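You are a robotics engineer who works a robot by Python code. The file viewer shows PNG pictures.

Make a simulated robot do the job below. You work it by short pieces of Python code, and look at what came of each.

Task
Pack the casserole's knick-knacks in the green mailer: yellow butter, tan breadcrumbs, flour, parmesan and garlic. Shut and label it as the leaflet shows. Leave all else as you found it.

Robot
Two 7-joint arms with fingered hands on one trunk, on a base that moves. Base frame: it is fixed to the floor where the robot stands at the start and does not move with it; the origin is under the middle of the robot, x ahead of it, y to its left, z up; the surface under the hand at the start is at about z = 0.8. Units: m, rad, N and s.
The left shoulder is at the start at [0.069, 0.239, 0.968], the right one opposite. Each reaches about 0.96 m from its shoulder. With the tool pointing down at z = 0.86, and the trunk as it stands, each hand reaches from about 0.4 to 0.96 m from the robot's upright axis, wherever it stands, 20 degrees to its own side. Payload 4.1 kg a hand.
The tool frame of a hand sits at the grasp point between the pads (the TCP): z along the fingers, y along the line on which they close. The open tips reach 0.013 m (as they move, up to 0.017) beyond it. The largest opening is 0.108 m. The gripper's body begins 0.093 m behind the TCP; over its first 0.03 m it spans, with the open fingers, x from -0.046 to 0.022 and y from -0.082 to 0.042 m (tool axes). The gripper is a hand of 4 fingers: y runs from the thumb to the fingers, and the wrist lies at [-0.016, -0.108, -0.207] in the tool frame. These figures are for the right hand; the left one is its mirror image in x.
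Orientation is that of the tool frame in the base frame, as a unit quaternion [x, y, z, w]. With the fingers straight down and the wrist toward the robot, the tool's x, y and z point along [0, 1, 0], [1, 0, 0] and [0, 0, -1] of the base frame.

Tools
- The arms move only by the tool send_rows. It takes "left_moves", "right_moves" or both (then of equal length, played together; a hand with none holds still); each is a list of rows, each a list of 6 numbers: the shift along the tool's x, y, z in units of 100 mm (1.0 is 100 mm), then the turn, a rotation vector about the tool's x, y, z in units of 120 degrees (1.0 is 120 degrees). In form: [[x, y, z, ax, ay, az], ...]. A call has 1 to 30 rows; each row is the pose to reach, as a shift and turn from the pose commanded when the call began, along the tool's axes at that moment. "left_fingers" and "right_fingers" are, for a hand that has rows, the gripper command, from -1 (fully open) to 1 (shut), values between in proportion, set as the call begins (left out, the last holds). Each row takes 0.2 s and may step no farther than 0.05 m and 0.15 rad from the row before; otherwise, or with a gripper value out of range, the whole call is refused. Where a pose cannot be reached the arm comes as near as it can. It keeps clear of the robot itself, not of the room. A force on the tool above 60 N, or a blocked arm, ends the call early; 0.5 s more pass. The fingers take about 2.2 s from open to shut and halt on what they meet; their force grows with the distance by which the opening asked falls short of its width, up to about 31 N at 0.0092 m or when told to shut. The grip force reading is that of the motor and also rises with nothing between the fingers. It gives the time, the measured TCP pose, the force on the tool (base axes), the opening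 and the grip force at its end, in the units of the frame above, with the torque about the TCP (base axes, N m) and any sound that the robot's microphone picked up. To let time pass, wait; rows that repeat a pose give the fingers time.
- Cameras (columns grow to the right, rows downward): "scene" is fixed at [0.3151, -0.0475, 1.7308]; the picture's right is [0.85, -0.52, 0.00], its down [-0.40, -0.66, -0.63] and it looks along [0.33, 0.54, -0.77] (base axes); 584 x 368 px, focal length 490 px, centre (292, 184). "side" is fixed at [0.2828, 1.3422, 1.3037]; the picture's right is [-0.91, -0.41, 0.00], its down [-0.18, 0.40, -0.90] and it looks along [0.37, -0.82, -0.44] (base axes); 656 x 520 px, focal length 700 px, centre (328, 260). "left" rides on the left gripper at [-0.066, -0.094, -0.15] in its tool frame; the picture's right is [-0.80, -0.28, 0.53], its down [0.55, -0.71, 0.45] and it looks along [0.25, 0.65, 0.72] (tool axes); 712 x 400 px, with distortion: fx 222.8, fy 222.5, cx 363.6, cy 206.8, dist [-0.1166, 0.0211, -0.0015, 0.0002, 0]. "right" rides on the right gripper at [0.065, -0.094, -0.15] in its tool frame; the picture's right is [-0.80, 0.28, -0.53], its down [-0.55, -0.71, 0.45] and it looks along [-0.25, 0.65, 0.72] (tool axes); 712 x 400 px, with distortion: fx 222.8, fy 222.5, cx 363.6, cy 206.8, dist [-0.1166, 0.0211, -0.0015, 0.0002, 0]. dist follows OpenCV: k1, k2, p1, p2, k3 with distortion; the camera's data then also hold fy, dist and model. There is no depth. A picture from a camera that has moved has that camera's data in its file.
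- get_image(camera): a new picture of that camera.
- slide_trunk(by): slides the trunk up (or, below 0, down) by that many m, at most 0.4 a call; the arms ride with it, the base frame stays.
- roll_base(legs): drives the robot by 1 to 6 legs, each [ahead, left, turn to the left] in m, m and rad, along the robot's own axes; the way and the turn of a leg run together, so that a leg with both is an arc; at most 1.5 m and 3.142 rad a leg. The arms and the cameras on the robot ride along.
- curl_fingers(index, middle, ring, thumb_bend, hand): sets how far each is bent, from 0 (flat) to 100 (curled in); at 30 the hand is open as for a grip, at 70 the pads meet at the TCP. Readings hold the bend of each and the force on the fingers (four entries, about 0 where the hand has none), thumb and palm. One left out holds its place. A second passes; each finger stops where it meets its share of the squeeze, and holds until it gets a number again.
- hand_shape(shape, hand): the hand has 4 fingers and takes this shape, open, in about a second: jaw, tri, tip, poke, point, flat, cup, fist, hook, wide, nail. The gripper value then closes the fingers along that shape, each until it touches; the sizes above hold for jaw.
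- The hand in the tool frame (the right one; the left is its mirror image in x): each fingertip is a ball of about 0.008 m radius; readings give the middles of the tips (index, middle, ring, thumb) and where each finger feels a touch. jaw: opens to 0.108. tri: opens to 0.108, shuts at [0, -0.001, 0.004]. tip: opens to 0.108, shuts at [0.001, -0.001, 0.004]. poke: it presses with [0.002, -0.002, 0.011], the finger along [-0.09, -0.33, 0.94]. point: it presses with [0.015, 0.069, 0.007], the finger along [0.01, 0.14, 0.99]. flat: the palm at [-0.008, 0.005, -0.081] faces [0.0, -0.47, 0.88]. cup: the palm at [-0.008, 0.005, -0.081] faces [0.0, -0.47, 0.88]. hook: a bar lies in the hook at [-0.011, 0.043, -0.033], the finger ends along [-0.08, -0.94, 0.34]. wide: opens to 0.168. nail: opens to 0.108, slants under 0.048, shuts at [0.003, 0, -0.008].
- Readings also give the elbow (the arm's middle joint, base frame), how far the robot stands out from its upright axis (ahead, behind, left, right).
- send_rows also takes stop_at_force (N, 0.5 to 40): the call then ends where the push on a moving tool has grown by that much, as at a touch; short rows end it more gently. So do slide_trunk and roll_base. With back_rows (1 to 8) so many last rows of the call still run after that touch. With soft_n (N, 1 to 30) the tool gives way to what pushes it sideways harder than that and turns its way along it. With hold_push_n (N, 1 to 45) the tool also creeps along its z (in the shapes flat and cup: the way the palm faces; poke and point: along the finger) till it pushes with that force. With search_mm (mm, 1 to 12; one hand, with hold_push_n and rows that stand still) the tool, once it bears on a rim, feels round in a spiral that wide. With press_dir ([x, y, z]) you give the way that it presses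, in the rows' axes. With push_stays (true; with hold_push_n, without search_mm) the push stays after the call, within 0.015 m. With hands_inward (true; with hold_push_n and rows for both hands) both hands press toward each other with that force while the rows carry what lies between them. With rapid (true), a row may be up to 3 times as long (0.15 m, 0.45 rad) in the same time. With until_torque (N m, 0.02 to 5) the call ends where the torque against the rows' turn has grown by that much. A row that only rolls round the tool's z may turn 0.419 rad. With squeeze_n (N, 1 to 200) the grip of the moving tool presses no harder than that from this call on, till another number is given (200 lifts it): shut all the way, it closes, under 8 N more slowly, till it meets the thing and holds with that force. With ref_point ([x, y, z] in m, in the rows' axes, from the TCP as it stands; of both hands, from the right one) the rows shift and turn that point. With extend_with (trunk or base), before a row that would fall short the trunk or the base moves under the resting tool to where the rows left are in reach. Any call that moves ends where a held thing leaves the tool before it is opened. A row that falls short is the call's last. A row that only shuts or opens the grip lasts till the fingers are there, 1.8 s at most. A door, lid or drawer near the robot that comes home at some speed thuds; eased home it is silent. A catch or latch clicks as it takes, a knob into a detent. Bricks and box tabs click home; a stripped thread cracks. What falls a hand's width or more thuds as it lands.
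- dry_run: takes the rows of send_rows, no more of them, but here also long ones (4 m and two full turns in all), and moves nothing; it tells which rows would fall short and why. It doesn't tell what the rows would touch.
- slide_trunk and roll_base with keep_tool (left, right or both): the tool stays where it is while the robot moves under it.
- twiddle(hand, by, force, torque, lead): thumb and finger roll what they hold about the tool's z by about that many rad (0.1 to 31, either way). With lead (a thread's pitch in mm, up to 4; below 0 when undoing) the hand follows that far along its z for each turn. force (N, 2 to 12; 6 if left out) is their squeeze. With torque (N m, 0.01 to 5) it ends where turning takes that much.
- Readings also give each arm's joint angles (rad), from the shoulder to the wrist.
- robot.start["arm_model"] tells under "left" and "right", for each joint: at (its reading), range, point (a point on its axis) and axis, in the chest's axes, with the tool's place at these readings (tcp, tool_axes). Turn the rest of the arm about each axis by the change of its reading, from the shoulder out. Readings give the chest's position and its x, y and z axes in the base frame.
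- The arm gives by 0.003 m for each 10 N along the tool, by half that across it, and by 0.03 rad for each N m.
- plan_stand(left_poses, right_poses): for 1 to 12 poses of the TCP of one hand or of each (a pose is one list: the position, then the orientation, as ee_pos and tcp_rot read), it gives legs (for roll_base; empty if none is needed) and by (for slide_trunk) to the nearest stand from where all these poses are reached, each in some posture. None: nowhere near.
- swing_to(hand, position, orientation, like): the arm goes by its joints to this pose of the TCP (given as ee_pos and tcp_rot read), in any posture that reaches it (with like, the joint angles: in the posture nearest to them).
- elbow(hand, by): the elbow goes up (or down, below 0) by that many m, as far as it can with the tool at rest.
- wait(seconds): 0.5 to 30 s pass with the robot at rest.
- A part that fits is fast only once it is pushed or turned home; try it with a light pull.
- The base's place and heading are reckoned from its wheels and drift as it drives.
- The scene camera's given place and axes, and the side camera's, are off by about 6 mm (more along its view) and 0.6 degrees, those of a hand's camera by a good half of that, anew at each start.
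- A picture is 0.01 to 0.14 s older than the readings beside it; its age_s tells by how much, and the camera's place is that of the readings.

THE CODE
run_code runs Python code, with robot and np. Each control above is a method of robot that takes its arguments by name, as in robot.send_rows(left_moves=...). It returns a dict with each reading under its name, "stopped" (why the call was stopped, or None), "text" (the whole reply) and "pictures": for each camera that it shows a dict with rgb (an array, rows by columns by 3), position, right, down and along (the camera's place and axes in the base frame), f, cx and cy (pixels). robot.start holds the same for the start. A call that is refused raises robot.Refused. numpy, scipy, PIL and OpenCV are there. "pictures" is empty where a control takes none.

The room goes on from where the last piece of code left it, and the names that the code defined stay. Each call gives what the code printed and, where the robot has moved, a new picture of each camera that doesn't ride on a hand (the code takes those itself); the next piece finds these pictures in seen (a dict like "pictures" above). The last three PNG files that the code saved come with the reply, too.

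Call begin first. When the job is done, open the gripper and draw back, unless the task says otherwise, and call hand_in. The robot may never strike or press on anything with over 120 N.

Request:
begin()

```text
The code runs in /workdir/runs/start0.
time_s: 0.0
left_ee_pos: [0.4359, 0.5159, 0.9974]
left_tcp_rot: [0.707, 0.707, -0.001, 0.0]
left_wrist_force: [0.5, 0.3, -0.5]
left_moment: [-0.01, 0.0, 0.0]
left_opening: 0.1077
left_grasp_force: 0.1
left_shape: jaw
left_bend: [30.0, 30.0, 30.0, 30.0]
left_finger forces: [0.0, 0.0, 0.0, 0.0, 0.0, 0.0]
left_fingertips: [[-0.0093, 0.0612, 0.0035], [0.0097, 0.0621, 0.0041], [0.0282, 0.0619, 0.0006], [0.0068, -0.0606, 0.0022]]
left_joint angles: [-0.035, 1.531, 0.812, 2.168, 1.623, -1.693, 0.564]
left_elbow: [0.0876, 0.6223, 0.9758]
right_ee_pos: [0.5823, 0.0264, 0.939]
right_tcp_rot: [0.708, 0.707, -0.001, 0.0]
right_wrist_force: [-0.1, 0.4, -0.3]
right_moment: [0.0, -0.03, 0.01]
right_opening: 0.1078
right_grasp_force: 0.0
right_shape: jaw
right_bend: [30.0, 30.0, 30.0, 30.0]
right_finger forces: [0.0, 0.0, 0.0, 0.1, 0.1, 0.0]
right_fingertips: [[0.0097, 0.0612, 0.0044], [-0.01, 0.062, 0.0042], [-0.0281, 0.0622, 0.0002], [-0.0075, -0.0616, 0.0021]]
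right_joint angles: [1.801, 0.705, -1.157, 1.693, -1.861, 1.609, -1.791]
right_elbow: [0.4425, -0.3237, 1.1224]
trunk travel left (down, up): [-0.475, 0.465]
robot x, y, heading: [0.0002, 0.0005, 0.001]
stands out: [0.663, 0.289, 0.695, 0.384]
chest position: [0.0044, 0.0027, 0.9675]
chest axes: [[1.0, 0.0, -0.0032], [0.0, 1.0, -0.002], [0.0032, 0.002, 1.0]]
at 0 s; pictures: scene, side
```

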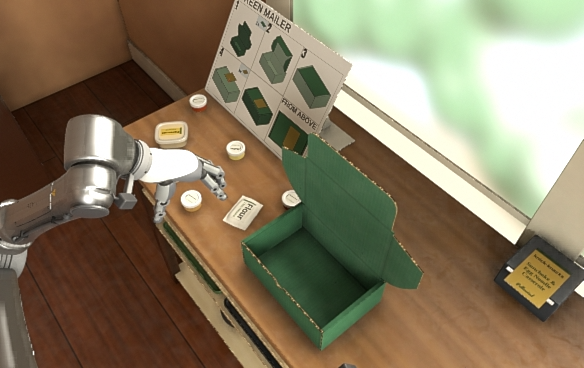

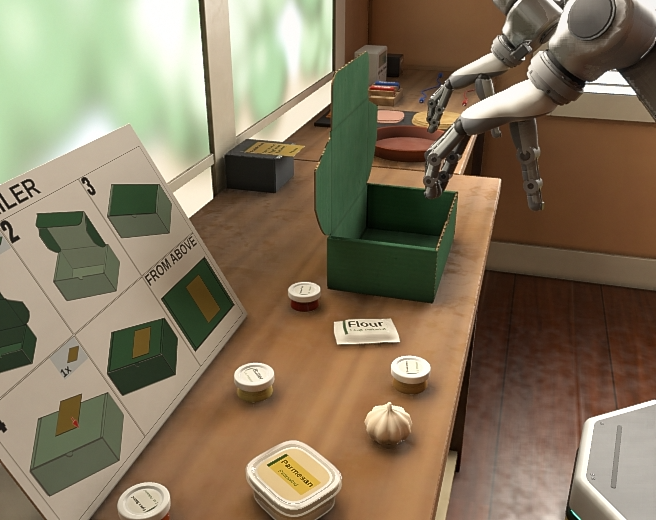

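```python
from PIL import Image
import cv2, json
print(robot.start.keys())
def save(p,name,scale=2,crop=None):
    a=p['rgb'] if isinstance(p,dict) else p
    im=Image.fromarray(a)
    if crop: im=im.crop(crop)
    im=im.resize((int(im.width*scale),int(im.height*scale)),Image.LANCZOS)
    im.save(name)
P={}
for c in ['scene','side','left','right']:
    r=robot.get_image(camera=c)
    P[c]=r['pictures'][c]
    print(c,{k:v for k,v in P[c].items() if k!='rgb'})
save(P['scene'],'scene.png',3)
save(P['left'],'left.png',2)
save(P['right'],'right.png',2)
print(robot.start['arm_model'])
```

```text
dict_keys(['stopped', 'text', 'time_s', 'left_ee_pos', 'left_tcp_rot', 'left_wrist_force', 'left_moment', 'left_opening', 'left_grasp_force', 'left_shape', 'left_bend', 'left_finger forces', 'left_fingertips', 'left_joint angles', 'left_elbow', 'right_ee_pos', 'right_tcp_rot', 'right_wrist_force', 'right_moment', 'right_opening', 'right_grasp_force', 'right_shape', 'right_bend', 'right_finger forces', 'right_fingertips', 'right_joint angles', 'right_elbow', 'trunk travel left (down, up)', 'robot x, y, heading', 'stands out', 'chest position', 'chest axes', 'pictures', 'arm_model'])
scene {'position': array([ 0.3151, -0.0475,  1.7308]), 'right': array([ 0.8532, -0.5215,  0.    ]), 'down': array([-0.4034, -0.6599, -0.6339]), 'along': array([ 0.3306,  0.5409, -0.7734]), 'f': 489.5, 'cx': 292.0, 'cy': 184.0, 'age_s': 0.053}
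side {'position': array([0.2828, 1.3422, 1.3037]), 'right': array([-0.9124, -0.4093,  0.    ]), 'down': array([-0.1785,  0.3979, -0.8999]), 'along': array([ 0.3683, -0.8211, -0.4361]), 'f': 699.9, 'cx': 328.0, 'cy': 260.0, 'age_s': 0.045}
left {'position': array([0.3416, 0.4485, 1.1487]), 'right': array([-0.2822, -0.7989, -0.5312]), 'down': array([-0.7065,  0.5476, -0.4484]), 'along': array([ 0.649 ,  0.2488, -0.7189]), 'f': 222.8, 'cx': 363.6, 'cy': 206.8, 'fy': 222.5, 'dist': array([-0.1166,  0.0211, -0.0015,  0.0002,  0.    ]), 'model': 'radial', 'age_s': 0.024}
right {'position': array([0.4884, 0.0913, 1.0909]), 'right': array([ 0.2841, -0.7975,  0.5323]), 'down': array([-0.7052, -0.5499, -0.4474]), 'along': array([ 0.6496, -0.2483, -0.7186]), 'f': 222.8, 'cx': 363.6, 'cy': 206.8, 'fy': 222.5, 'dist': array([-0.1166,  0.0211, -0.0015,  0.0002,  0.    ]), 'model': 'radial', 'age_s': 0.024}
{'left': {'at': [-0.03421, 1.531, 0.8121, 2.16718, 1.62368, -1.69367, 0.56426], 'range': [[-1.15192, 2.96706], [-0.40143, 2.56563], [-2.56563, 2.56563], [0.03491, 2.51327], [-2.86234, 2.86234], [-2.00713, 2.00713], [-3.00197, 3.00197]], 'point': [[0.0669, 0.1638, 0.0008], [0.0661, 0.2374, 0.001], [0.0648, 0.3521, -0.0033], [0.0841, 0.621, 0.0088], [0.159, 0.5914, 0.0841], [0.3198, 0.5269, 0.2411], [0.3531, 0.527, 0.1973]], 'axis': [[0.001, -0.9548, -0.2974], [0.9995, 0.0102, -0.0294], [0.0113, -0.9992, 0.0377], [0.7055, -0.0188, -0.7085], [-0.5927, 0.5326, -0.6042], [-0.4254, -0.844, -0.3267], [-0.6061, -0.0024, 0.7954]], 'slides': [False, False, False, False, False, False, False], 'tcp': [0.4291, 0.5113, 0.0346], 'tool_axes': [[-0.0001, 1.0, 0.003], [1.0, 0.0, 0.0054], [0.0054, 0.003, -1.0]]}, 'right': {'at': [1.80066, 0.70546, -1.15803, 1.69245, -1.85982, 1.60972, -1.79053], 'range':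 [[-1.15192, 2.96706], [-0.40143, 2.56563], [-2.56563, 2.56563], [0.03491, 2.51327], [-2.86234, 2.86234], [-2.00713, 2.00713], [-3.00197, 3.00197]], 'point': [[0.0669, -0.1676, 0.0002], [0.088, -0.2333, 0.0256], [0.1906, -0.2696, 0.0623], [0.4383, -0.3244, 0.1542], [0.4831, -0.2277, 0.1825], [0.4661, 0.0054, 0.1811], [0.4994, 0.0056, 0.1374]], 'axis': [[-0.001, -0.9559, 0.2936], [0.2308, -0.2859, -0.93], [0.8937, -0.3156, 0.3188], [-0.3657, -0.1011, 0.9252], [0.1495, 0.9748, 0.1656], [-0.7763, 0.2194, -0.591], [0.6062, 0.0023, -0.7953]], 'slides': [False, False, False, False, False, False, False], 'tcp': [0.5754, 0.0222, -0.0252], 'tool_axes': [[-0.0001, 1.0, 0.0028], [1.0, 0.0001, 0.0054], [0.0054, 0.0028, -1.0]]}}
at 0 s; pictures: scene.png, left.png, right.png
```

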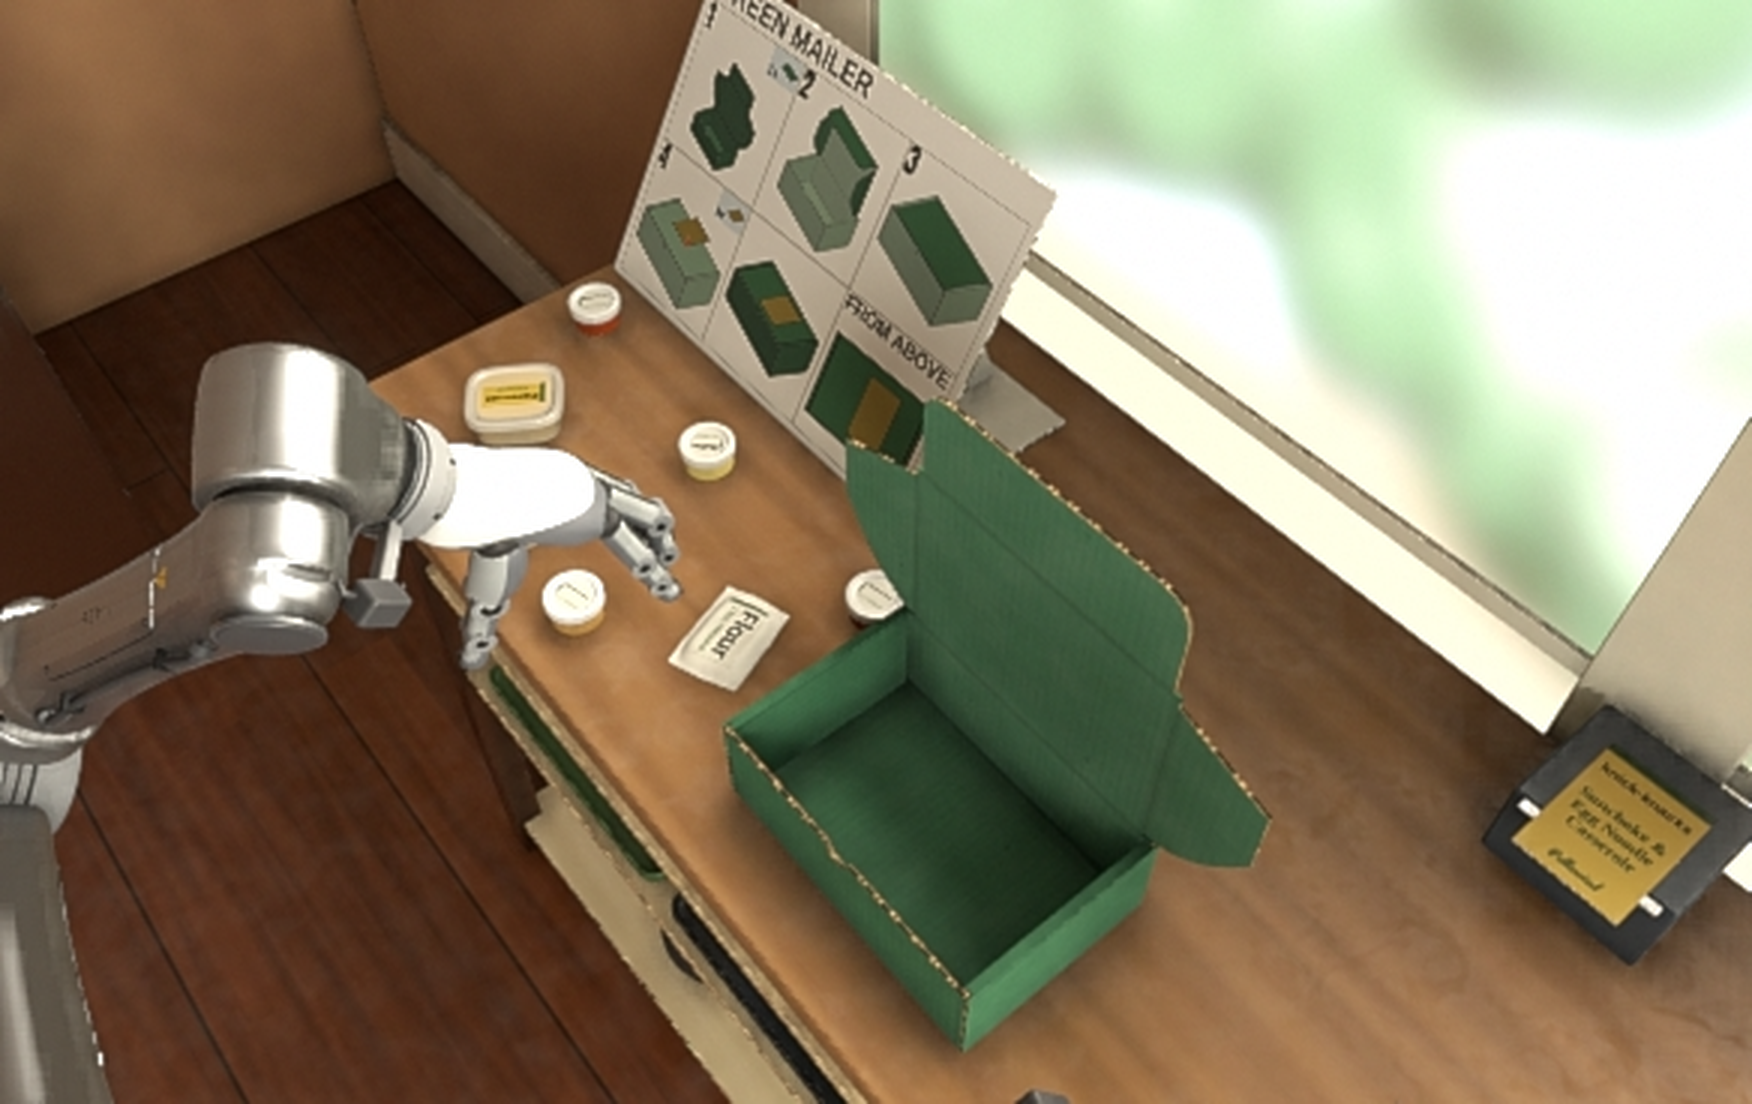

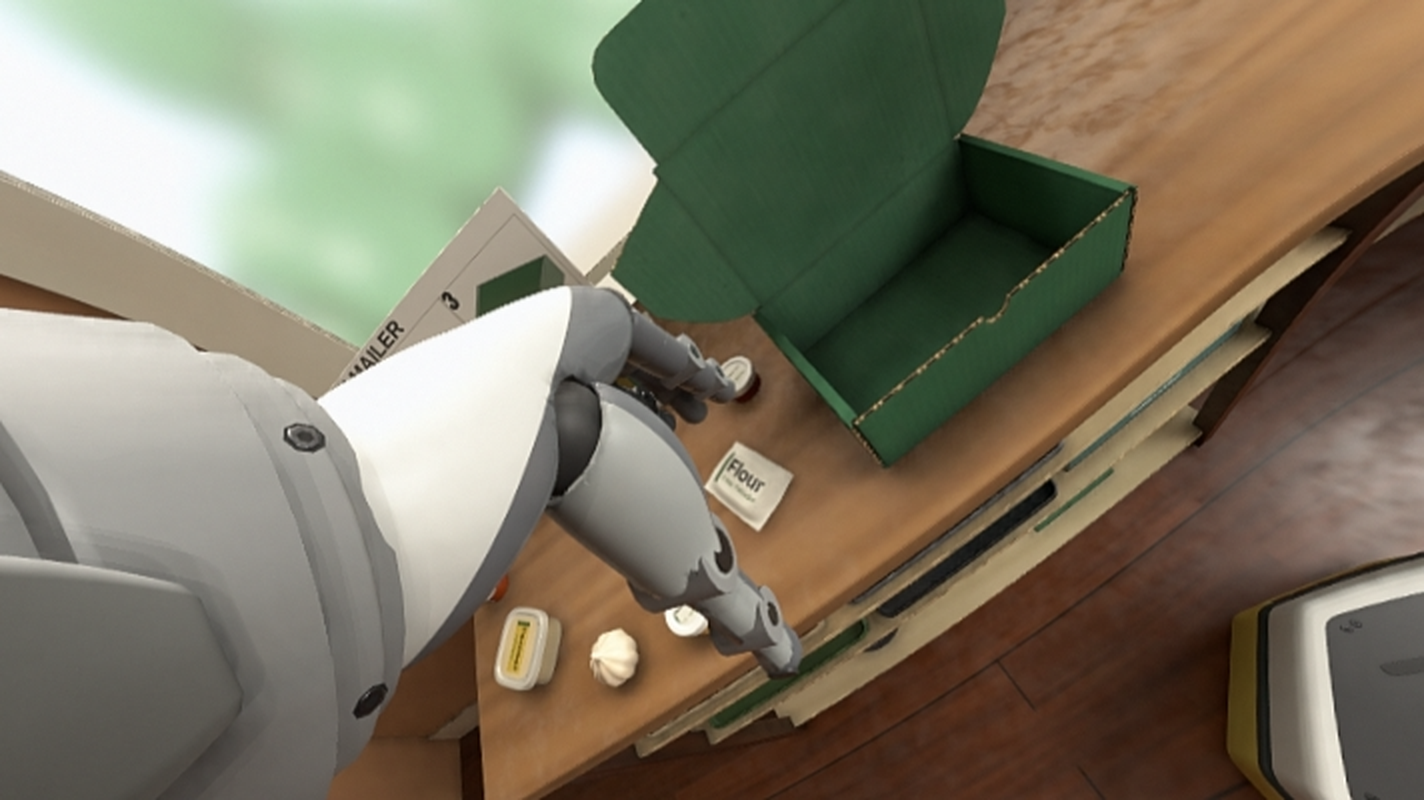

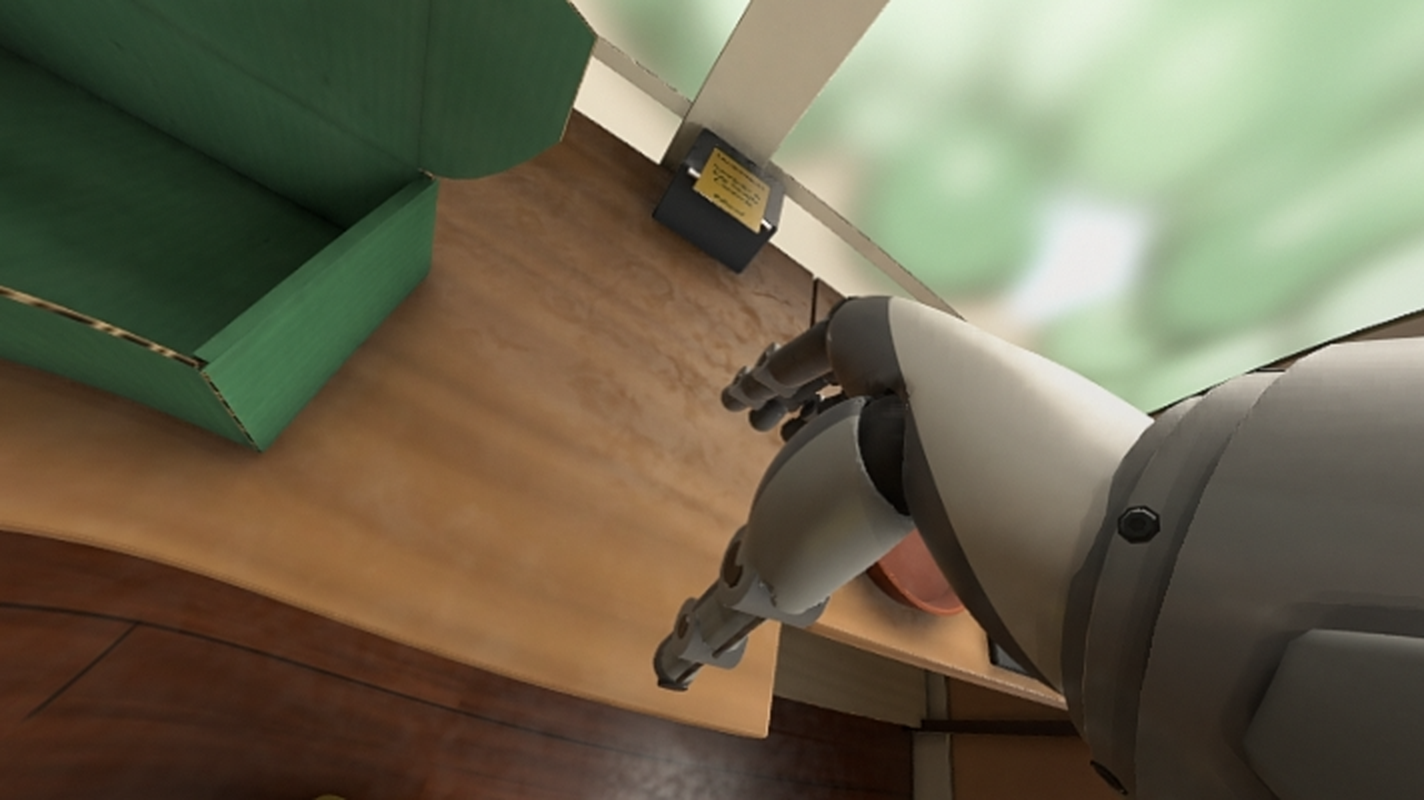

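```python
save(P['side'],'a.png',4,(0,110,260,520))
save(P['side'],'b.png',4,(100,260,460,520))
save(P['side'],'c.png',4,(200,40,500,320))
```

```text
at 0 s; pictures: a.png, b.png, c.png
```

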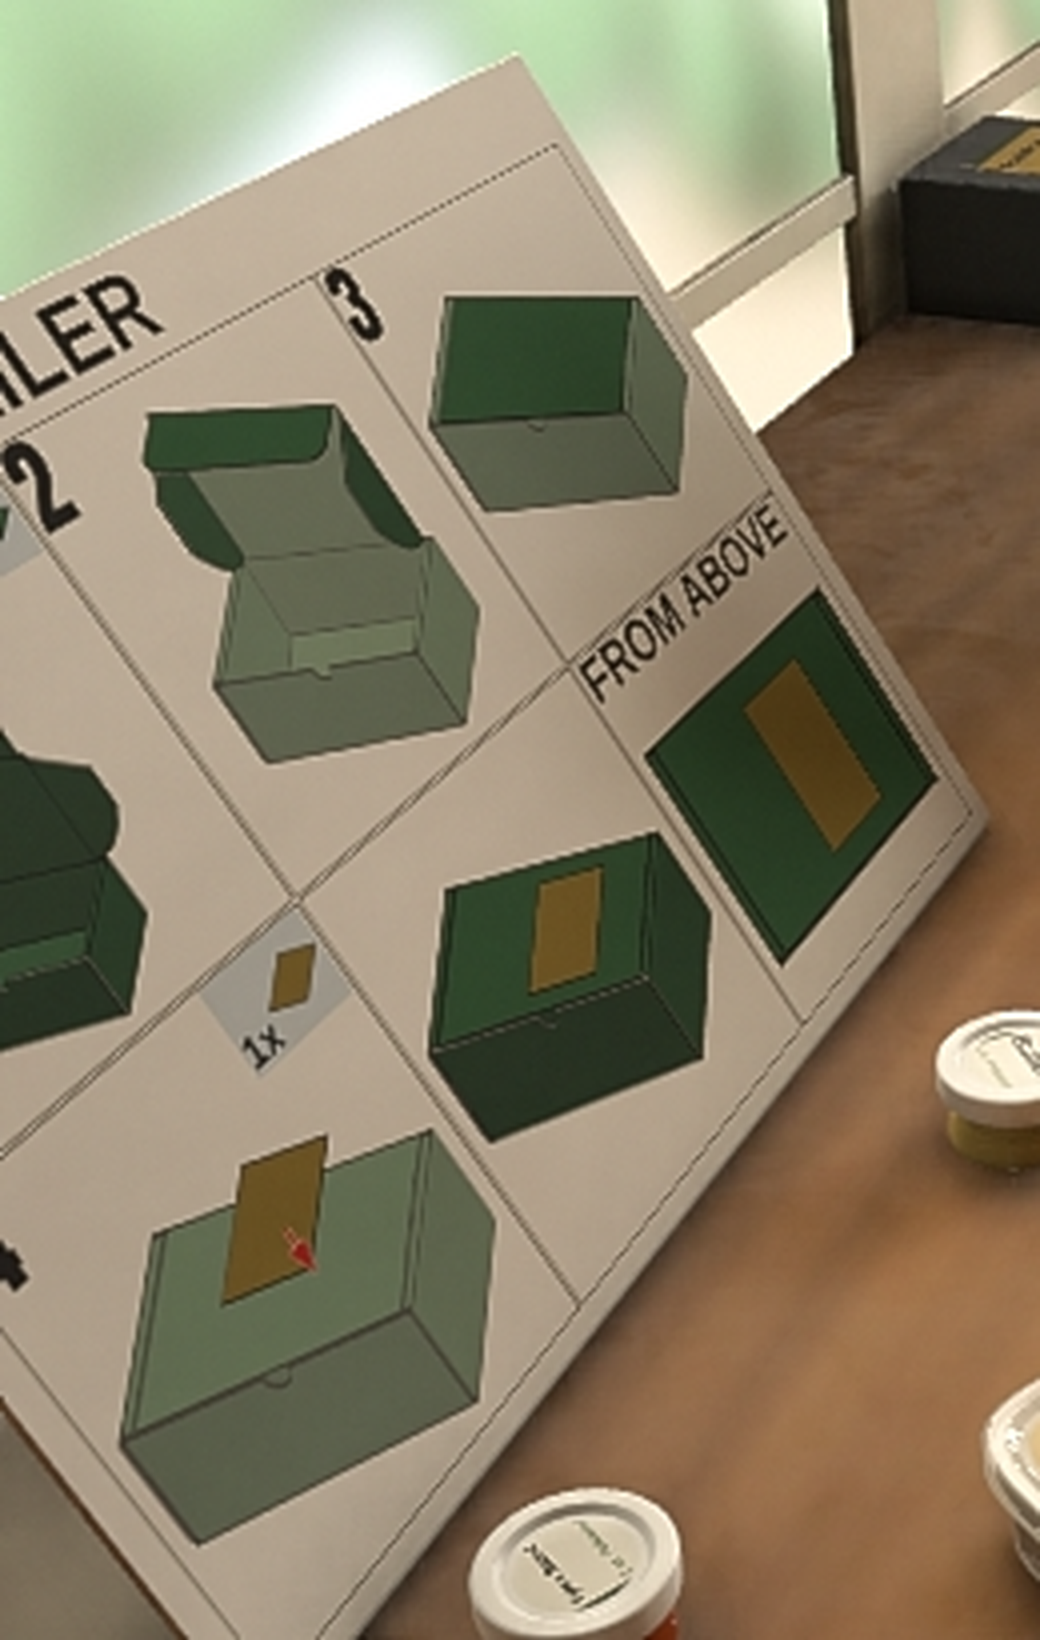

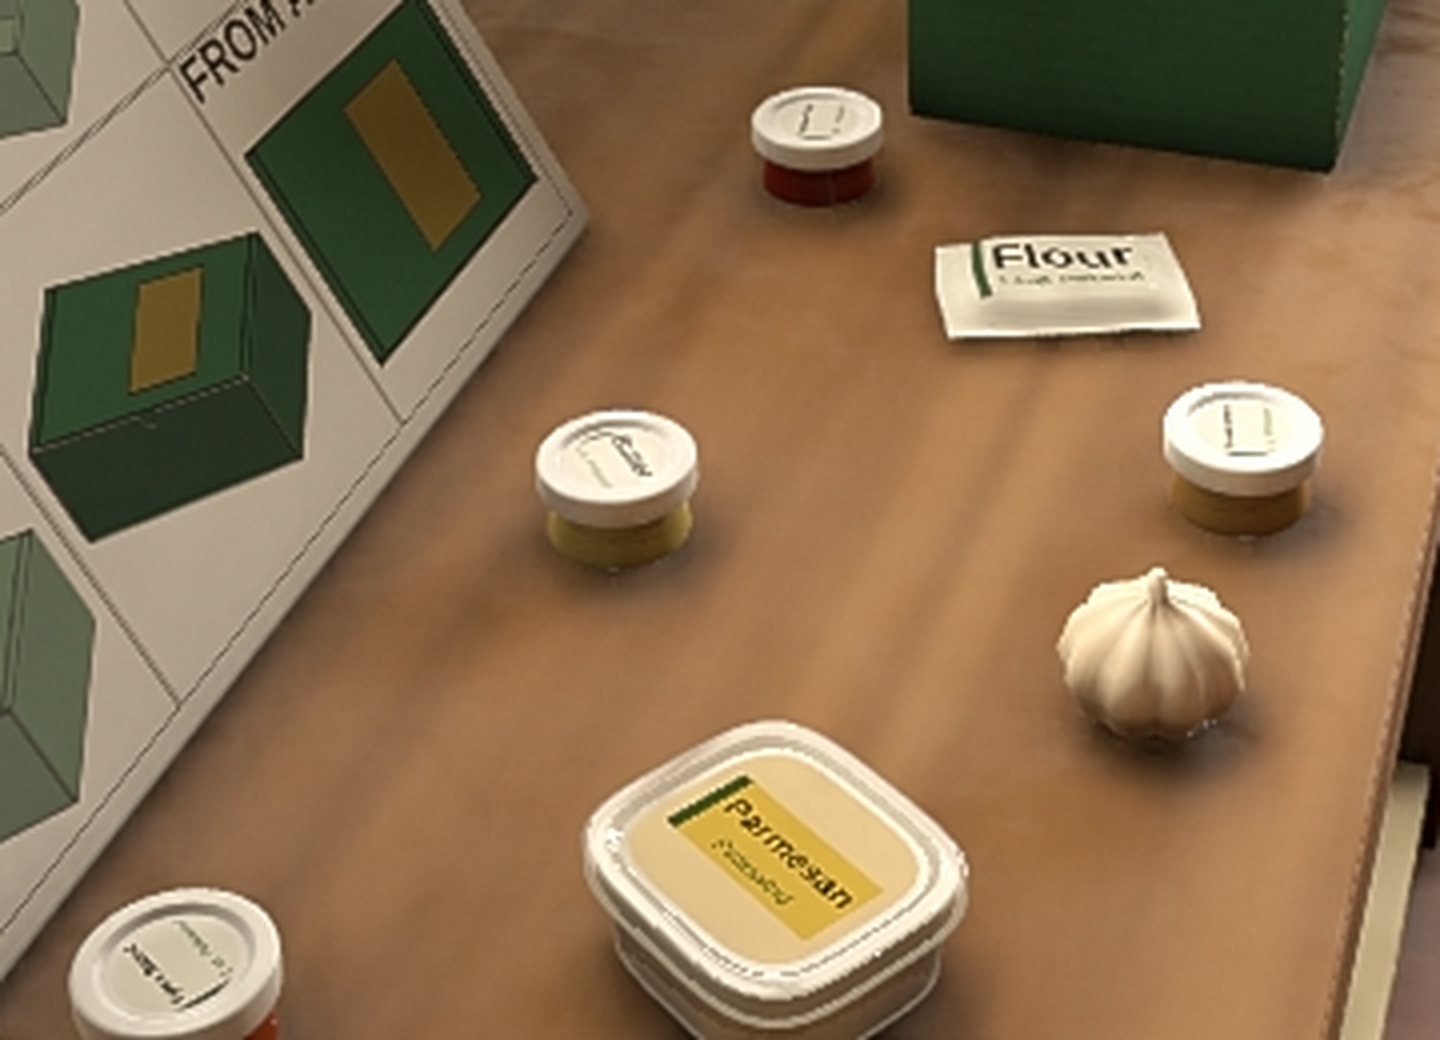

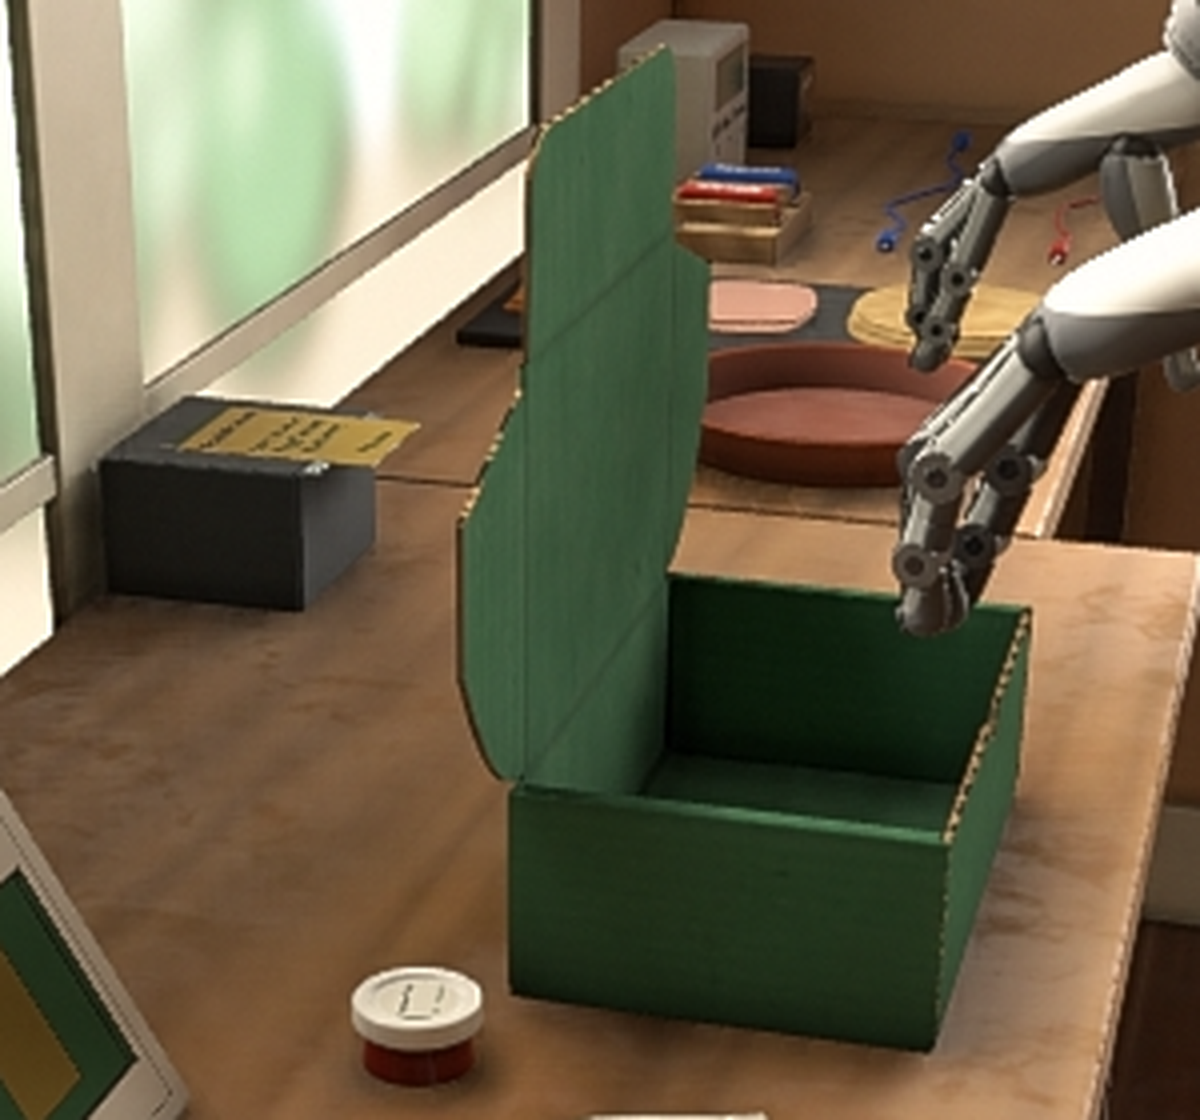

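```python
from scipy.spatial.transform import Rotation as Rot
np.set_printoptions(precision=4,suppress=True,linewidth=160)
def ray(p,u,v):
    if 'dist' in p:
        K=np.array([[p['f'],0,p['cx']],[0,p['fy'],p['cy']],[0,0,1]])
        x,y=cv2.undistortPointsIter(np.array([[[u,v]]],float),K,np.array(p['dist'],float),None,None,(3,100,1e-9))[0,0]
    else:
        x=(u-p['cx'])/p['f'];y=(v-p['cy'])/p['f']
    d=np.array(p['along'])+x*np.array(p['right'])+y*np.array(p['down'])
    return np.array(p['position'],float),d/np.linalg.norm(d)
def onz(p,u,v,z):
    o,d=ray(p,u,v); return o+d*(z-o[2])/d[2]
def onplane(p,u,v,p0,n):
    o,d=ray(p,u,v); return o+d*np.dot(np.array(p0)-o,n)/np.dot(d,n)
def tri(*obs):
    A=np.zeros((3,3));b=np.zeros(3);rs=[]
    for p,u,v in obs:
        o,d=ray(p,u,v);M=np.eye(3)-np.outer(d,d);A+=M;b+=M@o;rs.append((o,M))
    X=np.linalg.solve(A,b)
    return X,np.array([np.linalg.norm(M@(X-o)) for o,M in rs])
def proj(p,X):
    X=np.array(X,float)-p['position']
    z=X@p['along'];x=X@p['right']/z;y=X@p['down']/z
    if 'dist' in p:
        k1,k2,p1,p2,k3=p['dist'];r2=x*x+y*y;f=1+k1*r2+k2*r2*r2+k3*r2**3
        x,y=x*f+2*p1*x*y+p2*(r2+2*x*x),y*f+p1*(r2+2*y*y)+2*p2*x*y
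        return np.array([p['f']*x+p['cx'],p['fy']*y+p['cy']]).T
    return np.array([p['f']*x+p['cx'],p['f']*y+p['cy']]).T
S=P['scene'];D=P['side'];L=P['left'];R_=P['right']
def sc(u,v):return (S,u/3,v/3)
def cb(u,v):return (D,100+u/4,260+v/4)
def cc(u,v):return (D,200+u/4,40+v/4)
pts={
'butter':(sc(707,441),cb(617,457)),
'crumbs':(sc(573,594),cb(1243,428)),
'red':(sc(872,592),cb(817,120)),
'spice':(sc(594,298),cb(177,960)),
'parm':(sc(514,393),cb(775,855)),
'flour':(sc(730,636),cb(1065,272)),
'box FL top':(sc(726,727),cc(947,843),(L,853/2,427/2)),
'box FR top':(sc(966,995),cc(1030,608),(L,1134/2,189/2),(R_,200/2,368/2)),
'box FR bot':(sc(964,1050),(L,1124/2,268/2),(R_,261/2,451/2)),
'box FL bot':(cc(933,1050),(L,886/2,467/2)),
'box BL top':(sc(905,612),cc(515,785),(L,755/2,316/2)),
'box BR top':(sc(1153,843),cc(668,572),(L,961/2,135/2),(R_,433/2,177/2)),
'box BR bot':(sc(1142,905),(R_,430/2,270/2)),
'lid L':(sc(920,470),cc(525,365),(L,657/2,168/2)),
'lid R':(sc(1180,700),cc(672,237)),
'wingL tip':(sc(848,441),cc(462,520)),
'wingR tip':(sc(1270,820),cc(710,265),(R_,597/2,37/2)),
'label FL':(sc(1512,866),cc(378,466),(R_,694/2,188/2)),
'label FR':(sc(1620,925),cc(420,424),(R_,758/2,233/2)),
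'label BL':(sc(1606,749),cc(176,448),(R_,715/2,148/2)),
'label BR':(sc(1714,808),cc(228,408),(R_,770/2,188/2)),
'garlic':(cb(1155,660),(L,614/2,657/2)),
}
for k,v in pts.items(): print(k,*tri(*v))
```

```text
butter [0.6399 0.7605 0.8288] [0.002 0.002]
crumbs [0.4773 0.6707 0.8275] [0.001 0.001]
red [0.6762 0.5505 0.8284] [0.001 0.001]
spice [0.6333 0.9749 0.8305] [0.0026 0.0026]
parm [0.5215 0.8935 0.8347] [0.002 0.002]
flour [0.5675 0.5833 0.8102] [0.0008 0.0008]
box FL top [0.508  0.4627 0.8849] [0.0033 0.001  0.0039]
box FR top [0.5396 0.2225 0.8884] [0.0035 0.0031 0.0043 0.003 ]
box FR bot [0.5379 0.2186 0.8138] [0.0045 0.0026 0.0025]
box FL bot [0.5092 0.458  0.798 ] [0.0005 0.0005]
box BL top [0.6649 0.4826 0.8848] [0.0025 0.0026 0.0042]
box BR top [0.697  0.2437 0.8878] [0.0038 0.0029 0.0057 0.004 ]
box BR bot [0.703  0.245  0.8001] [0.0039 0.0039]
lid L [0.6674 0.472  1.0409] [0.0048 0.0007 0.0051]
lid R [0.6992 0.255  1.038 ] [0.0017 0.0017]
wingL tip [0.6571 0.5489 1.0101] [0.0005 0.0005]
wingR tip [0.7079 0.1823 1.0075] [0.0028 0.0013 0.0032]
label FL [0.8995 0.1253 0.8729] [0.0091 0.0039 0.0073]
label FR [0.9159 0.054  0.8743] [0.0041 0.0025 0.0048]
label BL [1.0099 0.1454 0.8748] [0.0031 0.0021 0.0042]
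label BR [1.0251 0.072  0.8763] [0.0101 0.0049 0.0069]
garlic [0.4706 0.7623 0.8109] [0.0001 0.0001]
at 0 s; pictures: none, as the robot has not moved
```

```python
def ca(u,v):return (D,u/4,110+v/4)
A1=tri(sc(1056,193),ca(517,55));print('TR',A1)
A2=tri(sc(1031,226),ca(558,145));print(A2)
A3=tri(sc(850,288),ca(568,663));print(A3)
A4=tri(sc(743,221),ca(297,899));print(A4)
A5=tri(sc(701,343),ca(580,1304));print(A5)
A6=tri(sc(794,418),ca(803,1022));print(A6)
A7=tri(sc(906,144),ca(317,275));print(A7)
Q=np.array([a[0] for a in (A1,A2,A3,A4,A5,A6,A7)]);c=Q.mean(0);n=np.linalg.svd(Q-c)[2][2];print(c,n,(Q-c)@n)
ex=A6[0]-A5[0];ex-=n*(ex@n);ex/=np.linalg.norm(ex);ey=np.cross(n,ex)
if ey[2]>0: ey=-ey
def rect(p,o,ex,ey,w,h,res):
    U,V=np.meshgrid(np.arange(int(w/res))*res,np.arange(int(h/res))*res)
    X=o+U[...,None]*ex+V[...,None]*ey
    uv=proj(p,X.reshape(-1,3)).reshape(U.shape+(2,)).astype(np.float32)
    return cv2.remap(p['rgb'],uv[...,0]-0.5,uv[...,1]-0.5,cv2.INTER_CUBIC)
LEAF=(c,ex,ey,n)
o=c-0.30*ex-0.18*ey
Image.fromarray(rect(D,o,ex,ey,0.5,0.38,0.0004)).save('a.png')
Image.fromarray(rect(S,o,ex,ey,0.5,0.38,0.0004)).save('b.png')
for uv in [(500,178),(437,520),(470,340)]: print(onz(D,*uv,0.8))
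print(onz(S,372/3,380/3,0.8),onz(S,870/3,1100/3,0.8))
```

```text
TR (array([0.884 , 0.6337, 1.0688]), array([0.002, 0.002]))
(array([0.8679, 0.6387, 1.0422]), array([0.0021, 0.0021]))
(array([0.7842, 0.7634, 0.9293]), array([0.0023, 0.0023]))
(array([0.759 , 0.8972, 0.926 ]), array([0.0041, 0.0041]))
(array([0.6991, 0.8878, 0.8137]), array([0.0004, 0.0004]))
(array([0.7198, 0.7554, 0.8165]), array([0.0036, 0.0036]))
(array([0.8446, 0.774 , 1.0429]), array([0.0004, 0.0004]))
[0.7941 0.7643 0.9485] [-0.8623 -0.1424  0.4859] [-0.0005 -0.0002 -0.0007  0.0004 -0.0012  0.0012  0.0009]
[ 0.5341 -0.1328  0.8   ]
[0.3873 0.8603 0.8   ]
[0.4349 0.5397 0.8   ]
[0.4283 1.0138 0.8   ] [0.4778 0.226  0.8   ]
at 0 s; pictures: a.png, b.png
```

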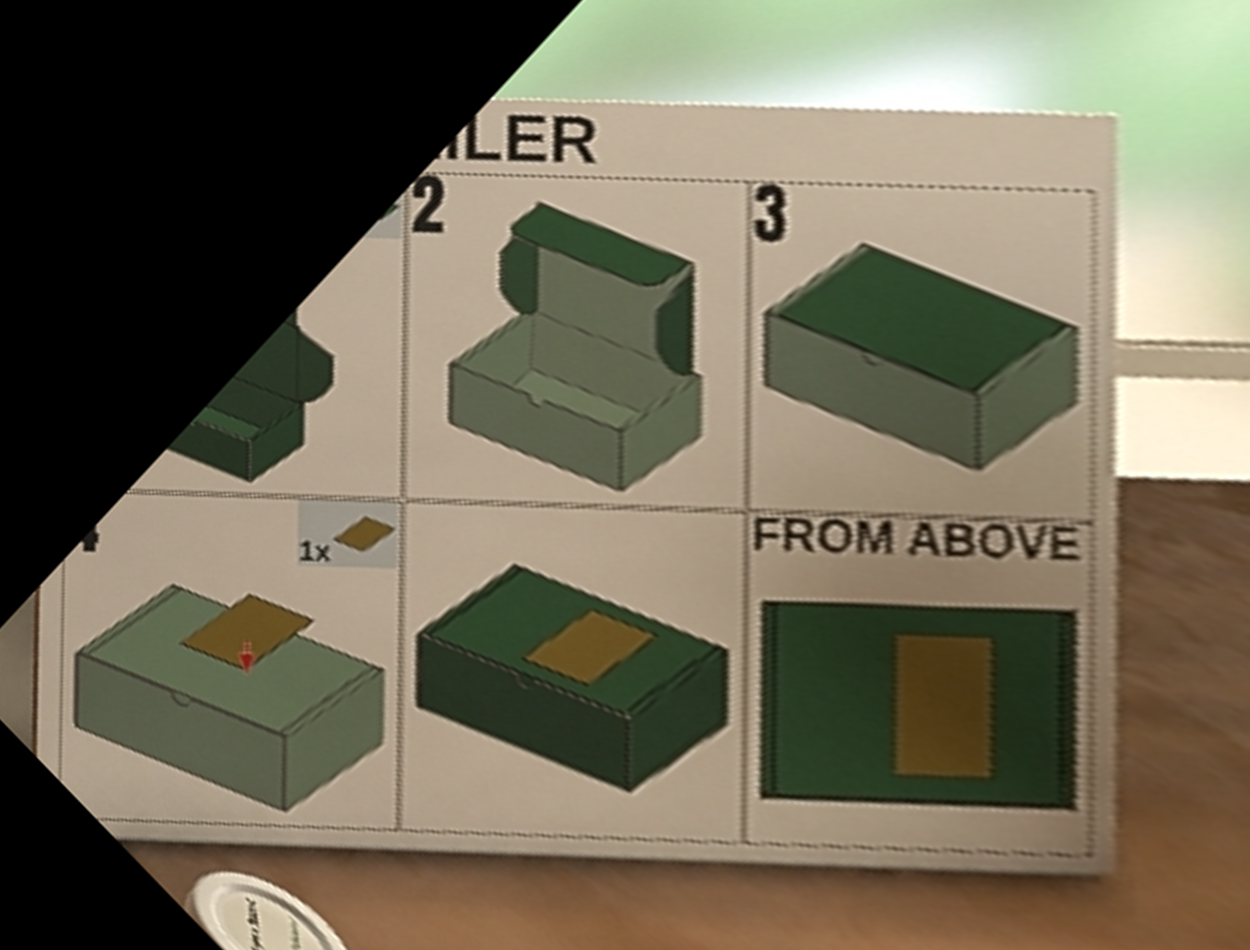

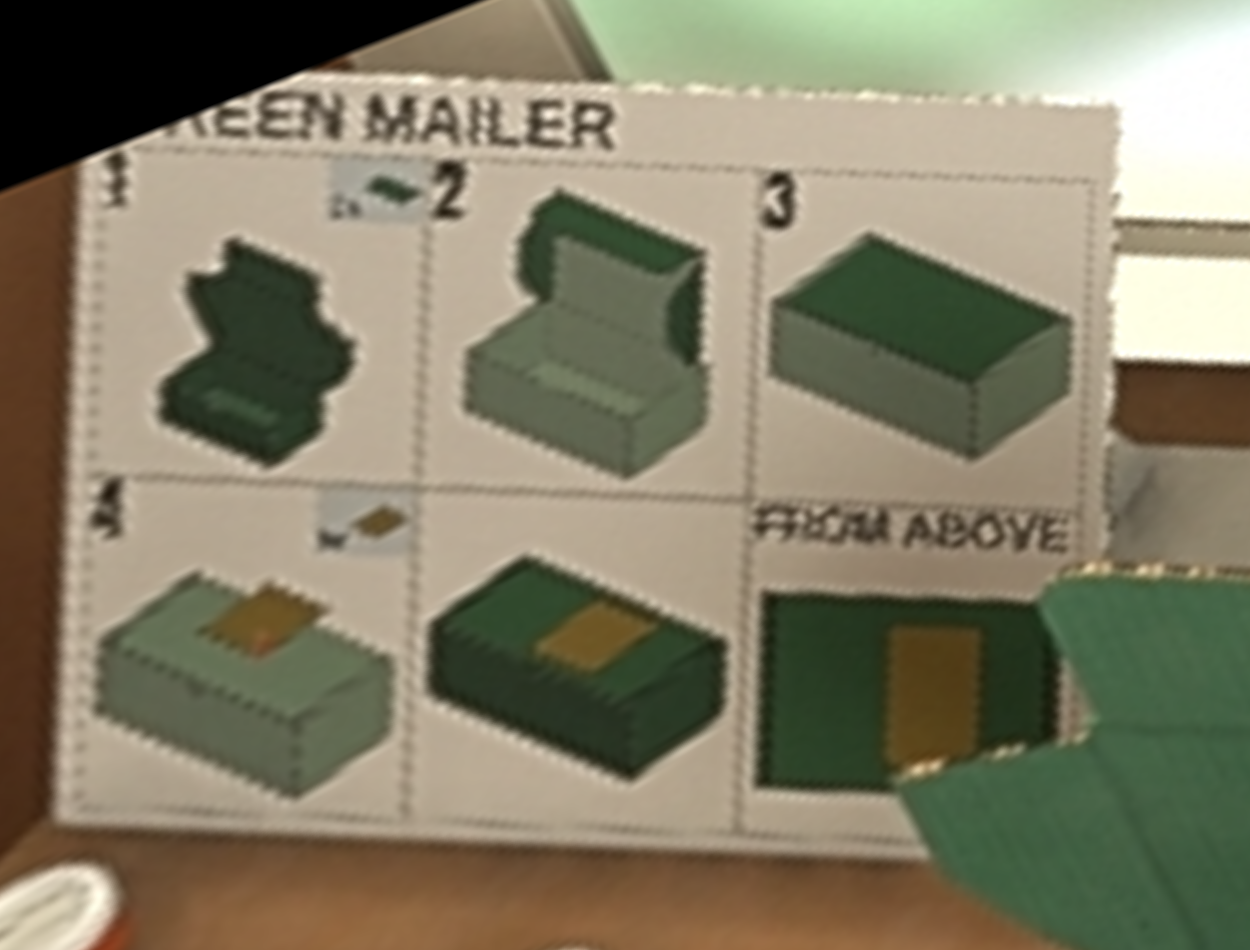

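```python
from scipy.spatial.transform import Slerp
ST=dict(robot.start)
def upd(r):
    global ST
    ST=r; return r
def pose(h): return np.array(ST[h+'_ee_pos'],float),Rot.from_quat(ST[h+'_tcp_rot'])
def brief(r,hands=('left','right')):
    s='t=%.1f stop=%s'%(r['time_s'],r['stopped'])
    for h in hands:
        s+='\n  %s p=%s F=%s M=%s open=%.4f gf=%.1f ff=%s'%(h,np.array(r[h+'_ee_pos']),np.array(r[h+'_wrist_force']),np.array(r[h+'_moment']),r[h+'_opening'],r[h+'_grasp_force'],r[h+'_finger forces'])
    print(s)
def RZY(z,y):
    z=np.array(z,float);z/=np.linalg.norm(z);y=np.array(y,float);y=y-z*(y@z);y/=np.linalg.norm(y)
    return Rot.from_matrix(np.c_[np.cross(y,z),y,z])
def torow(p0,R0,p,R):
    return list(map(float,np.r_[R0.inv().apply(p-p0)/0.1,(R0.inv()*R).as_rotvec()/np.radians(120)]))
def nsteps(pa,Ra,pb,Rb,ds,da):
    return max(1,int(np.ceil(max(np.linalg.norm(pb-pa)/ds,(Ra.inv()*Rb).magnitude()/da)-1e-9)))
def interp(pa,Ra,pb,Rb,n):
    rv=(Ra.inv()*Rb).as_rotvec()
    return [(pa+(pb-pa)*t,Ra*Rot.from_rotvec(rv*t)) for t in np.arange(1,n+1)/n]
def plan(way,ds,da):
    # way: dict hand->list of (p,R) of equal length
    out={h:[] for h in way};cur={h:pose(h) for h in way}
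    for i in range(len(next(iter(way.values())))):
        tg={h:(np.array(way[h][i][0],float) if way[h][i][0] is not None else cur[h][0],way[h][i][1] if way[h][i][1] is not None else cur[h][1]) for h in way}
        n=max(nsteps(*cur[h],*tg[h],ds,da) for h in way)
        for h in way: out[h]+=interp(*cur[h],*tg[h],n);cur[h]=tg[h]
    return out
def play(out,fingers=None,quiet=False,hold=0,**kw):
    for h in out: out[h]=out[h]+[out[h][-1]]*hold
    N=len(next(iter(out.values())));ref={h:pose(h) for h in out}
    for s in range(0,N,30):
        a=dict(kw)
        for h in out:
            a[h+'_moves']=[torow(*ref[h],*q) for q in out[h][s:s+30]]
            ref[h]=out[h][s:s+30][-1]
            if fingers is not None and s==0:
                f=fingers.get(h) if isinstance(fingers,dict) else fingers
                if f is not None: a[h+'_fingers']=float(f)
        r=upd(robot.send_rows(**a))
        if r['stopped']: break
    if not quiet or r['stopped']:
        brief(r,tuple(out))
        for h in out:
            p,R=pose(h);print('  err',h,(p-out[h][-1][0]),round((R.inv()*out[h][-1][1]).magnitude(),3),'elbow',r[h+'_elbow'],'q',np.round(r[h+'_joint angles'],2))
    return r
def go(h,*way,ds=0.03,da=0.11,**kw): return play(plan({h:list(way)},ds,da),**kw)
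def go2(wl,wr,ds=0.03,da=0.11,**kw): return play(plan({'left':wl,'right':wr},ds,da),**kw)
def dry(h,*way):
    p0,R0=pose(h)
    r=robot.dry_run(**{h+'_moves':[torow(p0,R0,np.array(p,float),R) for p,R in way]});print(r['text']);return r
def grip(h,f,n=1,**kw):
    r=upd(robot.send_rows(**{h+'_moves':[[0]*6]*n,h+'_fingers':float(f)},**kw));brief(r,(h,));return r
def pic(c): return robot.get_image(camera=c)['pictures'][c]
def opn(w): return 1-2*w/0.108
print(onz(S,12,110,0),onz(S,30,160,0),onz(S,130,60,0))
r=upd(robot.slide_trunk(by=0.15));print(r['text'])
```

```text
[0.0687 2.351  0.    ] [0.0673 1.9399 0.    ] [0.7399 2.4398 0.    ]
time_s: 2.5
left_ee_pos: [0.4371, 0.5156, 1.1478]
left_tcp_rot: [0.707, 0.707, -0.002, -0.001]
left_wrist_force: [0.1, -0.7, 0.0]
left_moment: [0.0, 0.01, -0.02]
left_opening: 0.1077
left_grasp_force: 0.0
left_shape: jaw
left_bend: [30.0, 30.0, 30.0, 30.0]
left_finger forces: [0.1, 0.0, 0.1, 0.0, 0.0, 0.1]
left_fingertips: [[-0.0093, 0.0612, 0.0035], [0.0097, 0.0621, 0.0041], [0.0282, 0.0619, 0.0006], [0.0068, -0.0606, 0.0022]]
left_joint angles: [-0.03, 1.538, 0.812, 2.161, 1.63, -1.696, 0.564]
left_elbow: [0.091, 0.6232, 1.126]
right_ee_pos: [0.5831, 0.0263, 1.0877]
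right_tcp_rot: [0.708, 0.707, -0.001, 0.0]
right_wrist_force: [-0.2, -0.5, 0.5]
right_moment: [-0.02, -0.01, -0.02]
right_opening: 0.1078
right_grasp_force: 0.0
right_shape: jaw
right_bend: [30.0, 30.0, 30.0, 30.0]
right_finger forces: [0.1, 0.1, 0.0, 0.0, 0.1, 0.0]
right_fingertips: [[0.0097, 0.0612, 0.0044], [-0.01, 0.062, 0.0042], [-0.0281, 0.0622, 0.0002], [-0.0075, -0.0616, 0.0021]]
right_joint angles: [1.808, 0.707, -1.161, 1.689, -1.852, 1.609, -1.794]
right_elbow: [0.4414, -0.323, 1.2719]
trunk travel left (down, up): [-0.625, 0.315]
robot x, y, heading: [0.0002, 0.0005, 0.001]
stands out: [0.664, 0.289, 0.696, 0.383]
chest position: [0.0048, 0.0022, 1.1166]
chest axes: [[1.0, 0.0, -0.0035], [0.0, 1.0, -0.0021], [0.0035, 0.0021, 1.0]]
at 2 s; pictures: scene, side
```

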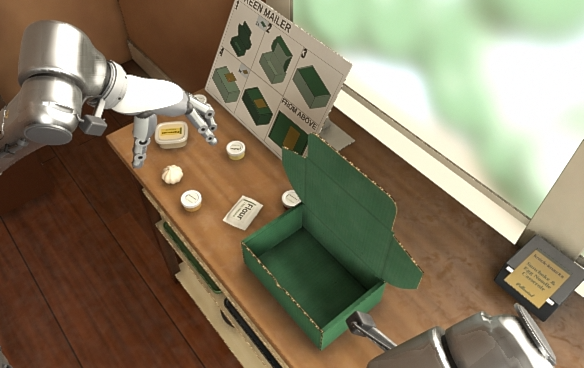

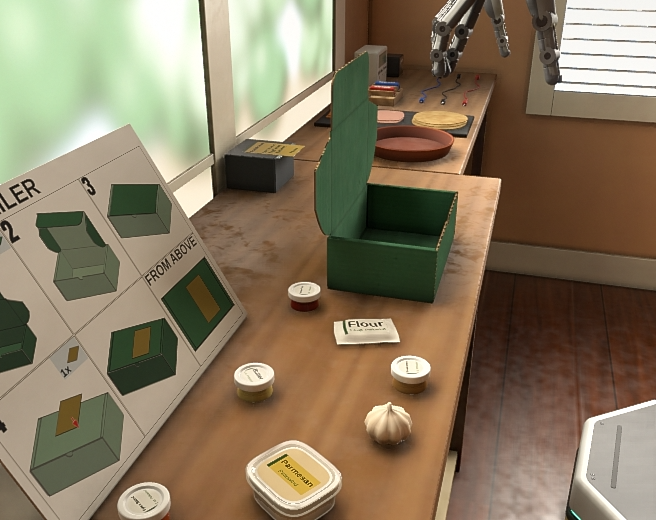

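```python
DOWN=np.array([0,0,-1.])
def yawv(deg): return np.array([np.cos(np.radians(deg)),np.sin(np.radians(deg)),0])
go('right',([0.47,-0.30,1.10],RZY(DOWN,yawv(20))))
r=upd(robot.roll_base(legs=[[-0.04,0.30,0],[0,0,0.132]]));print(r['text'])
```

```text
t=5.9 stop=None
  right p=[ 0.4655 -0.3022  1.1017] F=[-0.5 -0.4 -0.1] M=[ 0.   -0.02  0.  ] open=0.1078 gf=0.1 ff=[0.0, 0.0, 0.0, 0.1, 0.1, 0.0]
  err right [-0.0045 -0.0022  0.0017] 0.003 elbow [0.1467, -0.5922, 1.2543] q [ 1.35  1.8  -0.92  2.12 -1.35  1.14 -2.74]
time_s: 8.7
left_ee_pos: [0.3252, 0.866, 1.1487]
left_tcp_rot: [0.661, 0.751, 0.0, -0.001]
left_wrist_force: [-0.8, 0.4, 0.2]
left_moment: [0.0, 0.03, 0.02]
left_opening: 0.1077
left_grasp_force: 0.1
left_shape: jaw
left_bend: [30.0, 30.0, 30.0, 30.0]
left_finger forces: [0.1, 0.0, 0.0, 0.0, 0.0, 0.0]
left_fingertips: [[-0.0093, 0.0612, 0.0035], [0.0097, 0.0621, 0.0041], [0.0282, 0.0619, 0.0006], [0.0068, -0.0606, 0.0022]]
left_joint angles: [-0.031, 1.534, 0.808, 2.161, 1.625, -1.691, 0.562]
left_elbow: [-0.0354, 0.9316, 1.1242]
right_ee_pos: [0.4603, 0.0592, 1.101]
right_tcp_rot: [0.519, 0.855, 0.0, -0.002]
right_wrist_force: [-0.8, 0.4, -0.2]
right_moment: [0.02, 0.01, 0.01]
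right_opening: 0.1078
right_grasp_force: 0.0
right_shape: jaw
right_bend: [30.0, 30.0, 30.0, 30.0]
right_finger forces: [0.0, 0.0, 0.1, 0.1, 0.0, 0.1]
right_fingertips: [[0.0097, 0.0612, 0.0044], [-0.01, 0.062, 0.0042], [-0.0281, 0.0622, 0.0002], [-0.0075, -0.0616, 0.0021]]
right_joint angles: [1.346, 1.799, -0.92, 2.114, -1.349, 1.147, -2.744]
right_elbow: [0.183, -0.2729, 1.253]
trunk travel left (down, up): [-0.624, 0.316]
robot x, y, heading: [-0.0457, 0.3, 0.136]
stands out: [0.551, 0.289, 0.693, 0.676]
chest position: [-0.0397, 0.3002, 1.1169]
chest axes: [[0.9915, 0.1298, -0.0023], [-0.1298, 0.9915, 0.0005], [0.0023, -0.0002, 1.0]]
at 9 s; pictures: scene, side
```

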